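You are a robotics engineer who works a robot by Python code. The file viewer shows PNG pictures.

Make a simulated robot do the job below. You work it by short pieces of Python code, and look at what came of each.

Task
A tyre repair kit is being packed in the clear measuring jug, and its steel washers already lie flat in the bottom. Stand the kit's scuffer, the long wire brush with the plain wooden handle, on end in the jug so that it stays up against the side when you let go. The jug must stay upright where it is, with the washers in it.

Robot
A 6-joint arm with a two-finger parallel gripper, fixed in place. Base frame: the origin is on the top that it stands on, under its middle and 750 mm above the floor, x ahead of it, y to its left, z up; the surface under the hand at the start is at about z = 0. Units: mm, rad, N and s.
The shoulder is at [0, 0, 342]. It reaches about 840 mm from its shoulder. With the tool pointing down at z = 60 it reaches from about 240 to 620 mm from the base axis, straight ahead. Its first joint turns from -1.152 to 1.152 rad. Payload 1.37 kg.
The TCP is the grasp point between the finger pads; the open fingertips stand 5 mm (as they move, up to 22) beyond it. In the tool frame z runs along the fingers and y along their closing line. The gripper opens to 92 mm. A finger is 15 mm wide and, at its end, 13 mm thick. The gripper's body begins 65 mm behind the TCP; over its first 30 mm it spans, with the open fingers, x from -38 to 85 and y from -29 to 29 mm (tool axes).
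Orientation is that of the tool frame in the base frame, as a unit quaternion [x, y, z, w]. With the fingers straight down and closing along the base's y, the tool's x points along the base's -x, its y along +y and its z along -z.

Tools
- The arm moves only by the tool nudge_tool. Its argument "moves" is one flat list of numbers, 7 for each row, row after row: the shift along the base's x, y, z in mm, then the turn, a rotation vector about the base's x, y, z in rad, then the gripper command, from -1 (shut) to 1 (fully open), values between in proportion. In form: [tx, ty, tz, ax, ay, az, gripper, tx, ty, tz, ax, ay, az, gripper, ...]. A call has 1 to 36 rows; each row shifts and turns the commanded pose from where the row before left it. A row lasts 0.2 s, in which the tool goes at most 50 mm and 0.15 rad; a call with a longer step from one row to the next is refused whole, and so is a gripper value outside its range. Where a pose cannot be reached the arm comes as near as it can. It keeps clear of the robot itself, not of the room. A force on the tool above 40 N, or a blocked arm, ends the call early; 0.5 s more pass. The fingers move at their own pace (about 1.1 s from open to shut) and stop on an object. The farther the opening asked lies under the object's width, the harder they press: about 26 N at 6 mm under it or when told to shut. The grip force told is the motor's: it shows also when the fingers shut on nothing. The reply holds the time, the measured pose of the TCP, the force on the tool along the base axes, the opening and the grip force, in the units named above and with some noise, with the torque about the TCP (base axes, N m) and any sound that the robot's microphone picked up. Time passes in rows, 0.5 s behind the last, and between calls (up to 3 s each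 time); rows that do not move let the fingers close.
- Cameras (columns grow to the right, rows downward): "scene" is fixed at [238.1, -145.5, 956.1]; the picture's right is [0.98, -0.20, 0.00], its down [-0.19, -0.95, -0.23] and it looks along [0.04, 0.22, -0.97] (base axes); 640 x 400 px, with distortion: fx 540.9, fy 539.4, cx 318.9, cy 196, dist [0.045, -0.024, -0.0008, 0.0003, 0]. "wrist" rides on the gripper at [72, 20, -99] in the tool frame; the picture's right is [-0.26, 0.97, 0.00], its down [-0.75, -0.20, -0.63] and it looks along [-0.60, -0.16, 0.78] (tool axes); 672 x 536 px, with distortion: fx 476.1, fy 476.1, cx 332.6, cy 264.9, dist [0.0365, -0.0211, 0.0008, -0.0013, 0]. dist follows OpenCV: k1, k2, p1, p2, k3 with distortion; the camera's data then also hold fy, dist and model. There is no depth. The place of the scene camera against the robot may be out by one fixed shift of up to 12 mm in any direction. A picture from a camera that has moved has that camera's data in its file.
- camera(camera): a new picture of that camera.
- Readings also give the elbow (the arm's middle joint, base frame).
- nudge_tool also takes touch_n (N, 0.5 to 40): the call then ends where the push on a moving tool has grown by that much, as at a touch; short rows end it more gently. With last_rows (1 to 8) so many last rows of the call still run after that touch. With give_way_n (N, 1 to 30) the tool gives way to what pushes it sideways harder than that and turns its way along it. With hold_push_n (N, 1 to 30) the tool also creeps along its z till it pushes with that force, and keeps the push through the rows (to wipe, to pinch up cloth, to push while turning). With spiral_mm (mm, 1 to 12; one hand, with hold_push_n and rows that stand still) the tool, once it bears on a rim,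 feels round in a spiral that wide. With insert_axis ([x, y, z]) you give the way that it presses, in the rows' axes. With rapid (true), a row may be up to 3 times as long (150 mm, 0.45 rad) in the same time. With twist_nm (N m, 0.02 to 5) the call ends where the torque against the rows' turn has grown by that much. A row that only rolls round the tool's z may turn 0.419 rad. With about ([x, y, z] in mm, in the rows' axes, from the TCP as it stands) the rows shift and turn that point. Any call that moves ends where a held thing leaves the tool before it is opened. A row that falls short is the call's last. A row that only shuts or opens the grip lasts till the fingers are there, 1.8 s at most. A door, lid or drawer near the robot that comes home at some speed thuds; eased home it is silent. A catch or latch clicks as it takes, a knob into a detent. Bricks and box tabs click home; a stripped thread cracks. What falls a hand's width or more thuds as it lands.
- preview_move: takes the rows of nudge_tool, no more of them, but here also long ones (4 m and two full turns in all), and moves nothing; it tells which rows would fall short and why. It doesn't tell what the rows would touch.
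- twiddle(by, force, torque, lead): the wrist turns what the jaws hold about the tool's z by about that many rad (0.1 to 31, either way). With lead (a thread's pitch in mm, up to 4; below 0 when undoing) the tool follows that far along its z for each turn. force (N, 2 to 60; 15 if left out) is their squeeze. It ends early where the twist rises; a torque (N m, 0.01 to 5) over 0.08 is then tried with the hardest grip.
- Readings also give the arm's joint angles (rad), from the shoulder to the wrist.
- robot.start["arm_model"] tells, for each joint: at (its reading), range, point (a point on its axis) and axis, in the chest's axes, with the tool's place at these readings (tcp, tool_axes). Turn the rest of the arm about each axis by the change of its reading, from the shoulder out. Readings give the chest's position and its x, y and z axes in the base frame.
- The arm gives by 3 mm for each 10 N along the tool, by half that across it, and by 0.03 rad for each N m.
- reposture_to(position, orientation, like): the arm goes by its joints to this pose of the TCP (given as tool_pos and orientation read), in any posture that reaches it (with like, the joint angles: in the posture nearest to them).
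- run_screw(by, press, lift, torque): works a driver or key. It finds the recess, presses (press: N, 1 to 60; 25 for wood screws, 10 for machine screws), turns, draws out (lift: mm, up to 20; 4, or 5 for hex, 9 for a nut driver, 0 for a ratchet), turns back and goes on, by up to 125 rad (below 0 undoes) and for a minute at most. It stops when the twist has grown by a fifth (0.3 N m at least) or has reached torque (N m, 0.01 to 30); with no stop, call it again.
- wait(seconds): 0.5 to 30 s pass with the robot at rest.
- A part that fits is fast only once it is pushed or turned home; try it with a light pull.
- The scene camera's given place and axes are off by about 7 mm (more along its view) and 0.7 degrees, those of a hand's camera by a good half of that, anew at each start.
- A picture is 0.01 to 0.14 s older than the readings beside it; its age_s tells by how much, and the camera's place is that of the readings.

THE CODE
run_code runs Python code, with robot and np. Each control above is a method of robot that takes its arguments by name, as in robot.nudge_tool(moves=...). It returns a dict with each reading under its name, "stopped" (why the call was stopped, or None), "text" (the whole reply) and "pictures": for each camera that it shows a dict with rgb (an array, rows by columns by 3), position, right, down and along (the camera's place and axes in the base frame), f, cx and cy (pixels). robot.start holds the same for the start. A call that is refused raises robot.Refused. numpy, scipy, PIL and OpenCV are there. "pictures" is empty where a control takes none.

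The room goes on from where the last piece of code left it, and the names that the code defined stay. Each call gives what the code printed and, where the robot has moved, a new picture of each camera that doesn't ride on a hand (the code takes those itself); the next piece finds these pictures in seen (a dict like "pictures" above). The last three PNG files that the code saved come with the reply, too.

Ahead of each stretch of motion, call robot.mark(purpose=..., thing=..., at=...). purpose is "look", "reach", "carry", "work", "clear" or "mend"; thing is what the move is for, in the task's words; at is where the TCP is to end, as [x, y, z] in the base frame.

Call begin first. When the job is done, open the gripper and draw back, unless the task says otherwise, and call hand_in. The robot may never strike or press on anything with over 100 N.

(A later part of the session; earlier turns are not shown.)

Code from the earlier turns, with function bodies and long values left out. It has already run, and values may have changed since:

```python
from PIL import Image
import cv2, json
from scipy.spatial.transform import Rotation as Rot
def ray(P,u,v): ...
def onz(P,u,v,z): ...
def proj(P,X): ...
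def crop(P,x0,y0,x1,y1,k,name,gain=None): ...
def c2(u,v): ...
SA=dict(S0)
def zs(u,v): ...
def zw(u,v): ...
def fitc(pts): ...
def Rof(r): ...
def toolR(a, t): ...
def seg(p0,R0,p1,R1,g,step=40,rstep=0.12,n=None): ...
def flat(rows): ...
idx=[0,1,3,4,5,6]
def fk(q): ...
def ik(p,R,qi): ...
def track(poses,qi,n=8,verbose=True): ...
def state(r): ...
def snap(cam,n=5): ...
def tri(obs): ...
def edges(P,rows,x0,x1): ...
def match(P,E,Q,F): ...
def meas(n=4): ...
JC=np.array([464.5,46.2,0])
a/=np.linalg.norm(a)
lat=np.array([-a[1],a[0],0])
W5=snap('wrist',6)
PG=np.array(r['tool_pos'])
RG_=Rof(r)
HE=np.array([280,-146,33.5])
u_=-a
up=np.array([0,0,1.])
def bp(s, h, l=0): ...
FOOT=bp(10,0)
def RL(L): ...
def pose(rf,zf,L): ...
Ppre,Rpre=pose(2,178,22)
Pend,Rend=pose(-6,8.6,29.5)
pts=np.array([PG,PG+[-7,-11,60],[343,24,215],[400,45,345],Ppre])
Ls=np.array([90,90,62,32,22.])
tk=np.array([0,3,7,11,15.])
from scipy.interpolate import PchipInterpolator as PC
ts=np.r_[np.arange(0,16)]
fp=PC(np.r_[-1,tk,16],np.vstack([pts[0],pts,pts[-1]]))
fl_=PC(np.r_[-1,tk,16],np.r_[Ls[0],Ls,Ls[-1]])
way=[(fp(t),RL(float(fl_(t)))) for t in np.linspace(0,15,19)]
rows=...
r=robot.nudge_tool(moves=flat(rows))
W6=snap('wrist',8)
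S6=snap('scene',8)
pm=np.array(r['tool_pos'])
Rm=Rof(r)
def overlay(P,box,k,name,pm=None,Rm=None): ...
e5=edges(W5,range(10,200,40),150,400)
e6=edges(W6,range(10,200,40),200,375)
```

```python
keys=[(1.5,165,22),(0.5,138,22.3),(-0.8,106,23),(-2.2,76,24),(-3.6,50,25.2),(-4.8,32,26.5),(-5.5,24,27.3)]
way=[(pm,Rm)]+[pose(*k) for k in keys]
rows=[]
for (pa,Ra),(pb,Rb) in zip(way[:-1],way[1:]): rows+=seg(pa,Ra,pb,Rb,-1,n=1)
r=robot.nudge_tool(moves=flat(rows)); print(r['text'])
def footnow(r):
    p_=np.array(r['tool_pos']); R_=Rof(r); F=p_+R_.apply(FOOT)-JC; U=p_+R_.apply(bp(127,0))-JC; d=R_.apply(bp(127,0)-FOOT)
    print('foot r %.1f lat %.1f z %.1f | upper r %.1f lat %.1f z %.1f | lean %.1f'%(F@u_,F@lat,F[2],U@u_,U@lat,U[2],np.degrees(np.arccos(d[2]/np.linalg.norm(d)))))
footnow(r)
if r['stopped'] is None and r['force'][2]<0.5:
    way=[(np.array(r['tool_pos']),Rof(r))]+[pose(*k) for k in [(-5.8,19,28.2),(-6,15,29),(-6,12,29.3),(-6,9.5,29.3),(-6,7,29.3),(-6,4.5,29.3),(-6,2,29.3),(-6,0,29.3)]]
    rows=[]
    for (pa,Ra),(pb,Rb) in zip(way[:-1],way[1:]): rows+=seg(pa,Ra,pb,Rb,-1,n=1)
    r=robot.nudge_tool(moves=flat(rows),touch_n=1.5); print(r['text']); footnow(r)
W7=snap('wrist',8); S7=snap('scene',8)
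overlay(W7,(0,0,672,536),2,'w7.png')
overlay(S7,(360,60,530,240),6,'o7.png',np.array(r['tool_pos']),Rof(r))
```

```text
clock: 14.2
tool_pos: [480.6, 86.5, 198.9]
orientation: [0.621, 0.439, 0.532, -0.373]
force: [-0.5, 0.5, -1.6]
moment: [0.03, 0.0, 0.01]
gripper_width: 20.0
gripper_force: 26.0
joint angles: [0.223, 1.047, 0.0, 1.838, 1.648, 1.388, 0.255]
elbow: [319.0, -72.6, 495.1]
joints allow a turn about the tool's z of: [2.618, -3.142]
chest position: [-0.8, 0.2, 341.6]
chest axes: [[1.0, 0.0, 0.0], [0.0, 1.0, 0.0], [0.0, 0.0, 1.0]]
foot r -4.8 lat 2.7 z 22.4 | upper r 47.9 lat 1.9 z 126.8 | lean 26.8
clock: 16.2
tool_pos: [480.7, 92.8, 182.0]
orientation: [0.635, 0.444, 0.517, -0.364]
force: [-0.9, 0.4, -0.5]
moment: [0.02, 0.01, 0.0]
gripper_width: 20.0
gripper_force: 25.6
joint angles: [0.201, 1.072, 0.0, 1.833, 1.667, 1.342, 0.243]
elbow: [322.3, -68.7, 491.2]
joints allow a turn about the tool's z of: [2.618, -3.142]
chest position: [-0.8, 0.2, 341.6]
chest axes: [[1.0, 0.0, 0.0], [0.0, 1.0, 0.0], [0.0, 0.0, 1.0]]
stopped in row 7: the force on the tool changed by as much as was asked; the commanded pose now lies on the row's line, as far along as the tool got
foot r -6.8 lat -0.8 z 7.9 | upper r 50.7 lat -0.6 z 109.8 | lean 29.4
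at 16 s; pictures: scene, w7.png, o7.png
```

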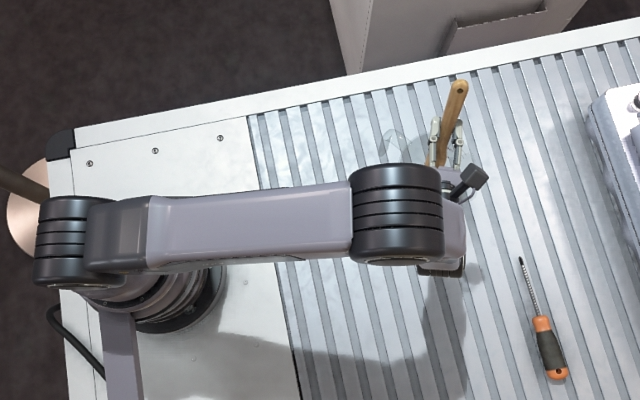

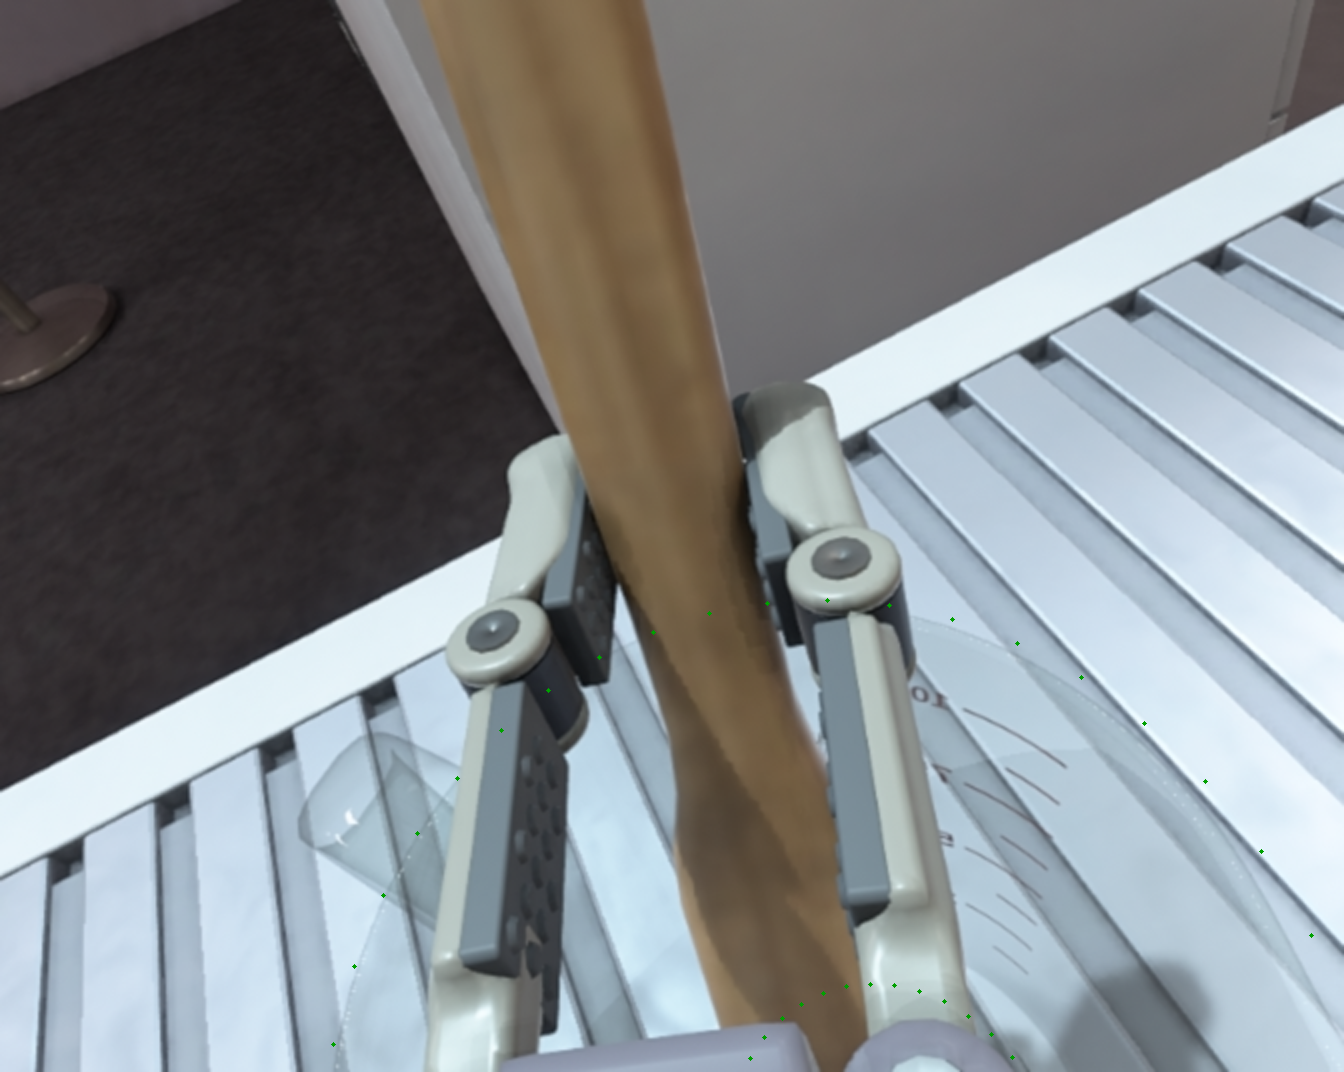

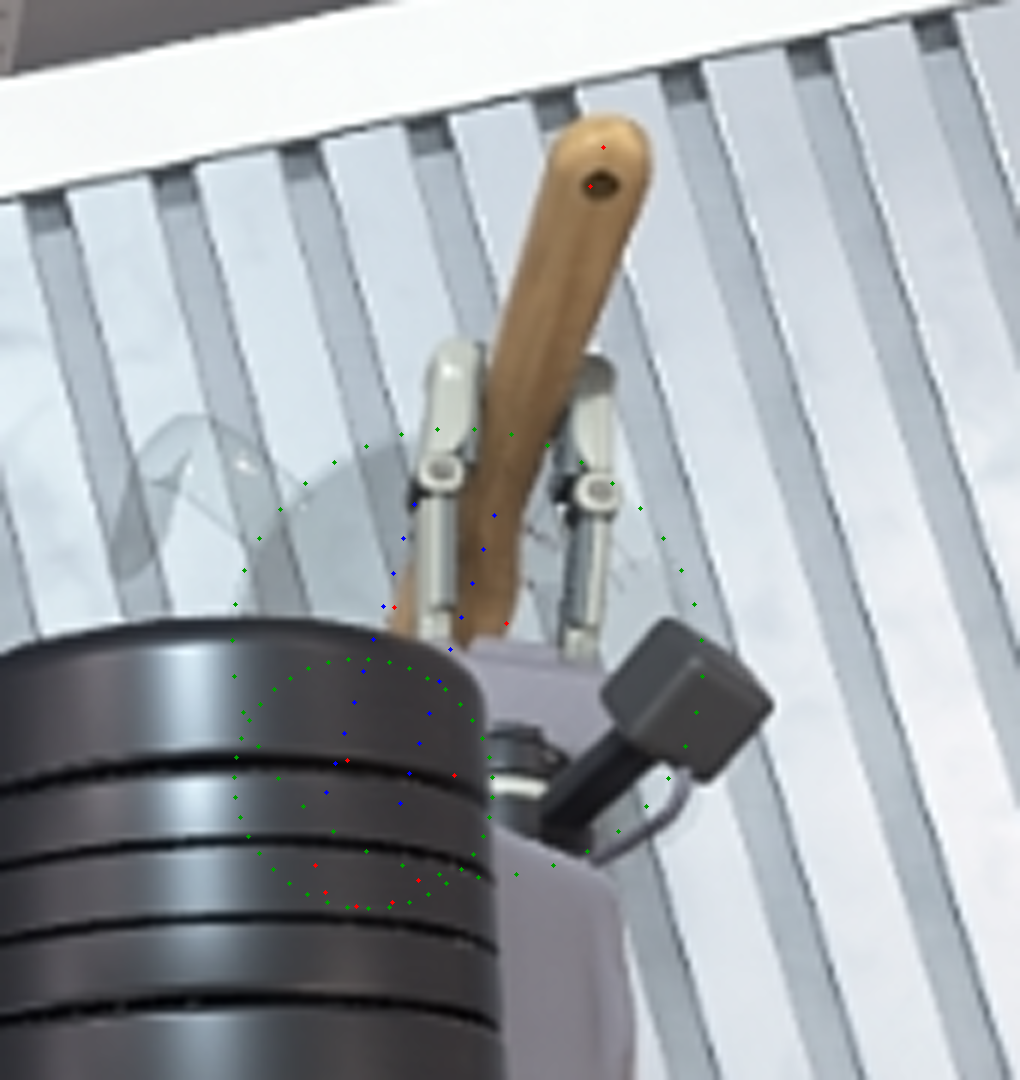

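```python
print('jug diff',np.abs(S7['rgb'][125:160,375:425].astype(float)-SA['rgb'][125:160,375:425]).mean())
pm=np.array(r['tool_pos']); Rm=Rof(r); zt=Rm.as_matrix()[:,2]
back=[-zt*10+up*1,-zt*22+up*5,-zt*28+up*16,-zt*26+up*28,-zt*18+up*28,-zt*6+up*12]
Pout=pm+np.sum(back,0); print(Pout)
rows=[list(b)+[0,0,0,g] for b,g in zip(back,[0.05,0.05,0.5,1,1,1])]
print(robot.preview_move(moves=flat(rows))['text'])
robot.mark(purpose='clear',thing='scuffer standing in the jug',at=[round(float(x)) for x in Pout])
r=robot.nudge_tool(moves=[0,0,0,0,0,0,0.05]); print(r['text'])
W8=snap('wrist',2)
E=edges(W8,range(50,200,40),170,420); print(E.round(1))
if len(E)>=3 and r['stopped'] is None and E[:,1].min()>190 and E[:,2].max()<400:
    r=robot.nudge_tool(moves=flat(rows)); print(r['text'])
W9=snap('wrist',8); S9=snap('scene',8)
Image.fromarray(np.hstack([W8['rgb'],W9['rgb']])).save('w9.png')
overlay(S9,(360,60,530,240),6,'o9.png')
```

```text
jug diff 1.8857619047619048
[444.03597295  -8.53656486 294.06013922]
every row is in reach
clock: 16.9
tool_pos: [480.7, 92.8, 182.0]
orientation: [0.635, 0.444, 0.517, -0.364]
force: [0.1, 0.7, 0.6]
mean force: [0.1, 0.1, -0.35]
moment: [-0.02, -0.02, 0.01]
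gripper_width: 48.0
gripper_force: 0.1
joint angles: [0.201, 1.072, 0.0, 1.833, 1.667, 1.342, 0.243]
elbow: [322.3, -68.7, 491.2]
joints allow a turn about the tool's z of: [2.618, -3.142]
chest position: [-0.8, 0.2, 341.6]
chest axes: [[1.0, 0.0, 0.0], [0.0, 1.0, 0.0], [0.0, 0.0, 1.0]]
[[ 50.  247.7 340.1]
 [ 90.  259.3 348. ]
 [130.  271.  354.9]
 [170.  282.5 362.2]]
clock: 18.5
tool_pos: [442.8, -10.0, 293.4]
orientation: [0.635, 0.443, 0.517, -0.364]
force: [-0.8, 0.5, 0.5]
moment: [0.03, -0.01, 0.0]
gripper_width: 91.2
gripper_force: 0.0
joint angles: [0.461, 0.785, 0.0, 1.916, 1.384, 1.436, 0.443]
elbow: [244.2, -121.2, 574.2]
joints allow a turn about the tool's z of: [2.443, -3.316]
chest position: [-0.8, 0.2, 341.6]
chest axes: [[1.0, 0.0, 0.0], [0.0, 1.0, 0.0], [0.0, 0.0, 1.0]]
at 19 s; pictures: scene, w9.png, o9.png
```

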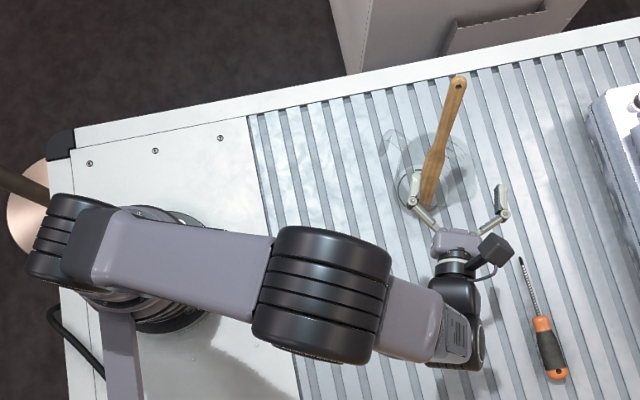

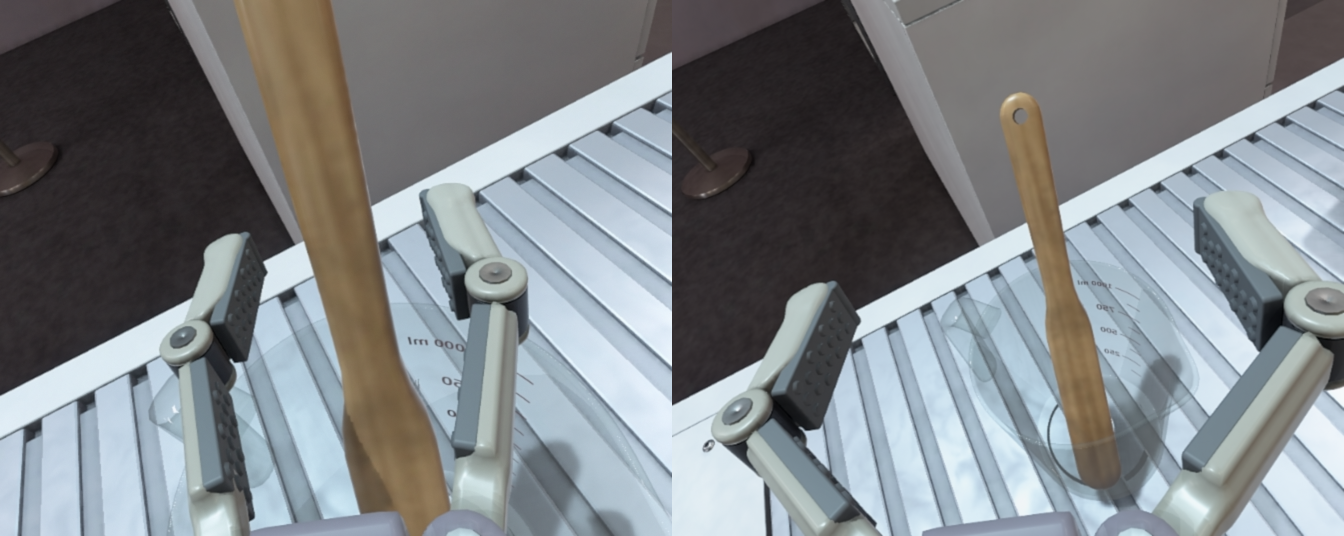

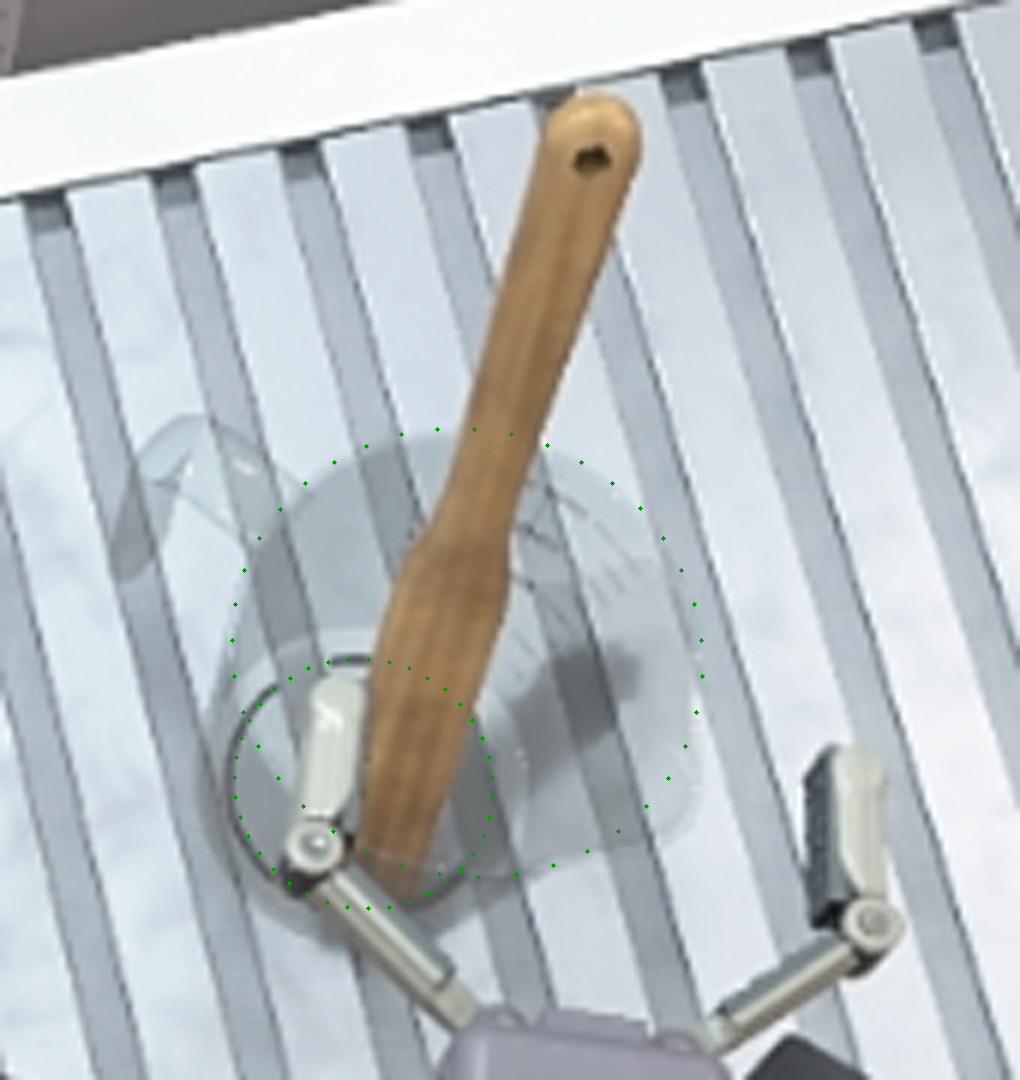

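```python
r=robot.wait(seconds=2); print(r['text'])
WF=snap('wrist',10); SF=snap('scene',10)
print('change wrist',np.abs(WF['rgb'][80:500,320:460].astype(float)-W9['rgb'][80:500,320:460]).mean(),'scene',np.abs(SF['rgb'][70:210,410:475].astype(float)-S9['rgb'][70:210,410:475]).mean())
H,_e=tri([(WF,1020-672,116),(SF,360+592/6-.42,60+158/6-.42)]); print('hole',H,_e)
tip=onz(WF,1101-672,488,20); print('tip',tip, 'lean',np.degrees(np.arctan2(np.hypot(*(H-tip)[:2]),(H-tip)[2])),np.linalg.norm(H-tip))
crop(WF,340,360,490,510,7,'wf.png',(40,220))
crop(SF,385,160,455,225,12,'sf.png',(60,250))
print('screwdriver diff',np.abs(SF['rgb'][255:385,515:575].astype(float)-SA['rgb'][255:385,515:575]).mean())
```

```text
clock: 20.5
tool_pos: [443.1, -9.7, 293.2]
orientation: [0.635, 0.442, 0.519, -0.364]
force: [0.0, 0.6, 0.1]
mean force: [0.04, -0.02, 0.1]
moment: [0.0, -0.01, 0.0]
gripper_width: 91.2
gripper_force: 0.1
joint angles: [0.461, 0.787, 0.0, 1.916, 1.386, 1.436, 0.442]
elbow: [245.4, -124.6, 573.9]
chest position: [-0.8, 0.2, 341.6]
chest axes: [[1.0, 0.0, 0.0], [0.0, 1.0, 0.0], [0.0, 0.0, 1.0]]
change wrist 3.293815192743764 scene 0.7211721611721612
hole [499.3 139.1 230.3] [0.9, 0.9]
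tip [444.77079596   3.70037302  20.        ] lean 34.764185471338614 255.99332623778278
screwdriver diff 25.0680608974359
at 21 s; pictures: scene, wf.png, sf.png
```

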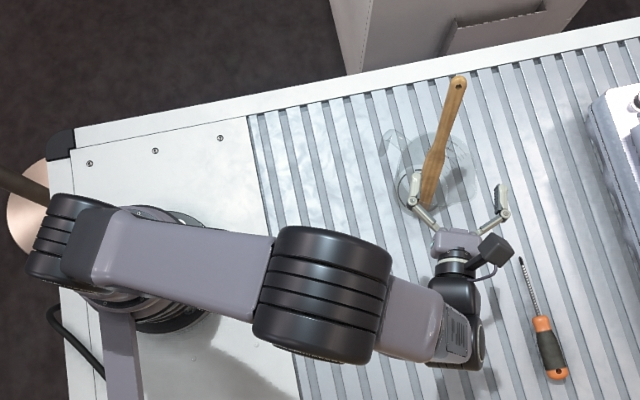

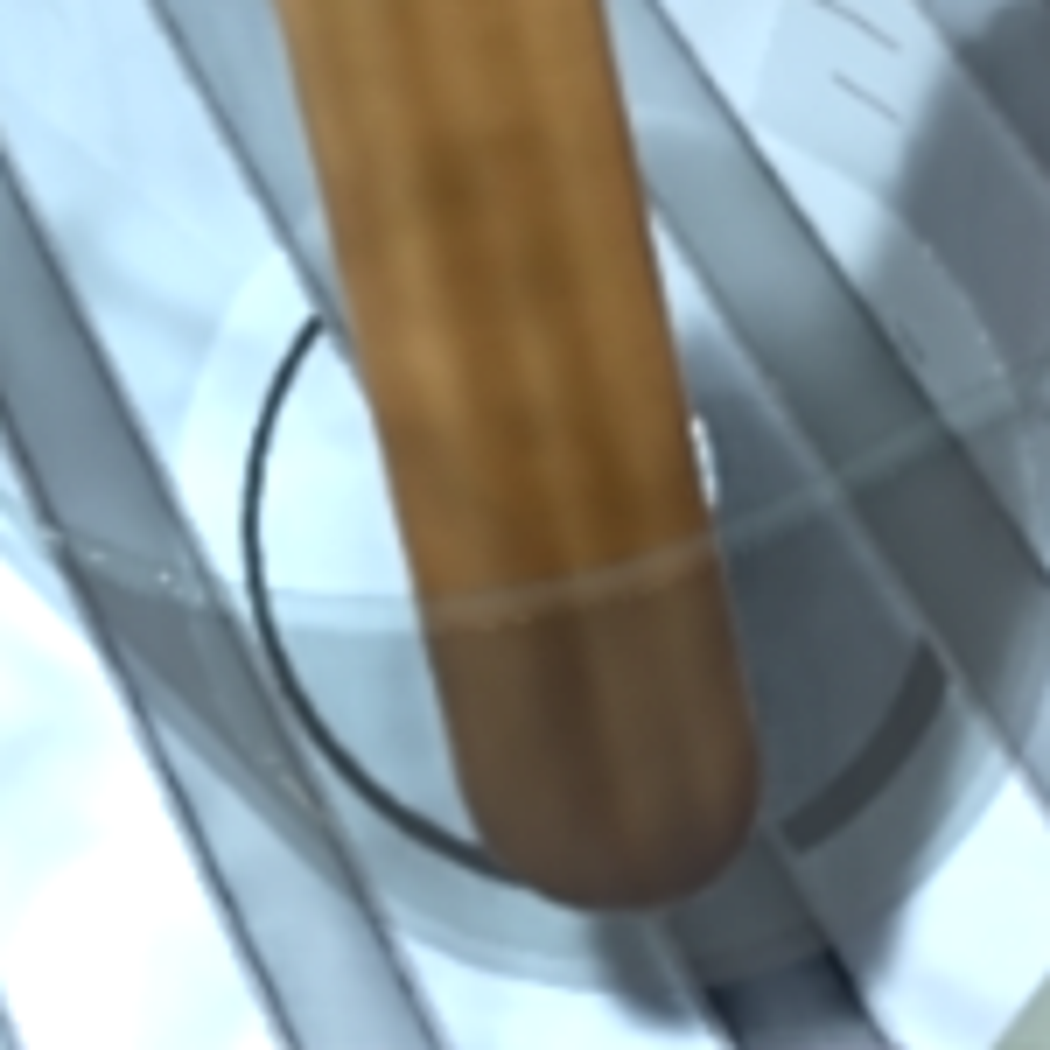

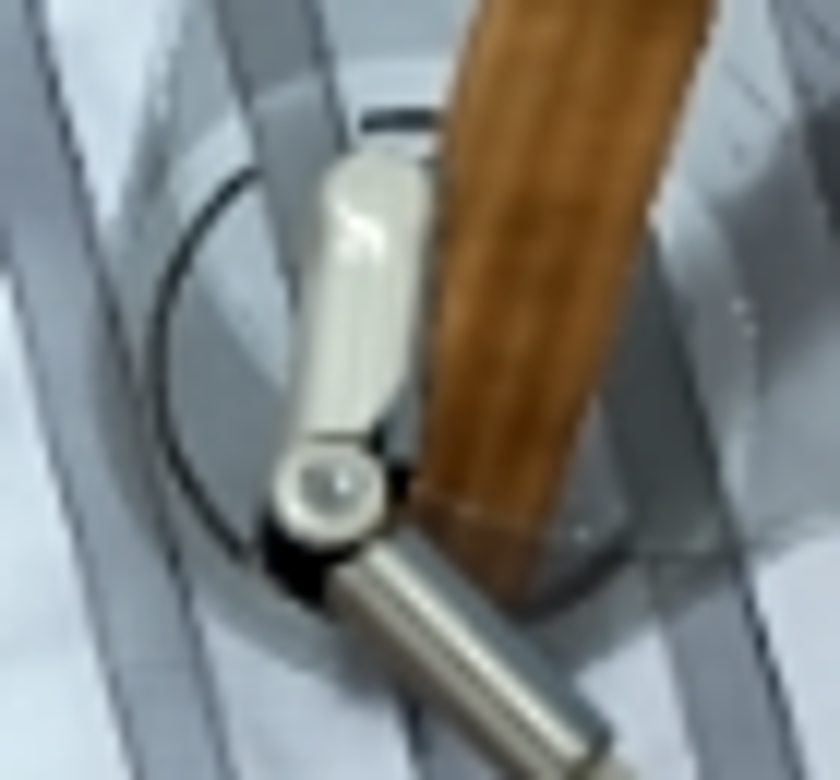

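Request:
hand_in()

```text
Handed in.
```

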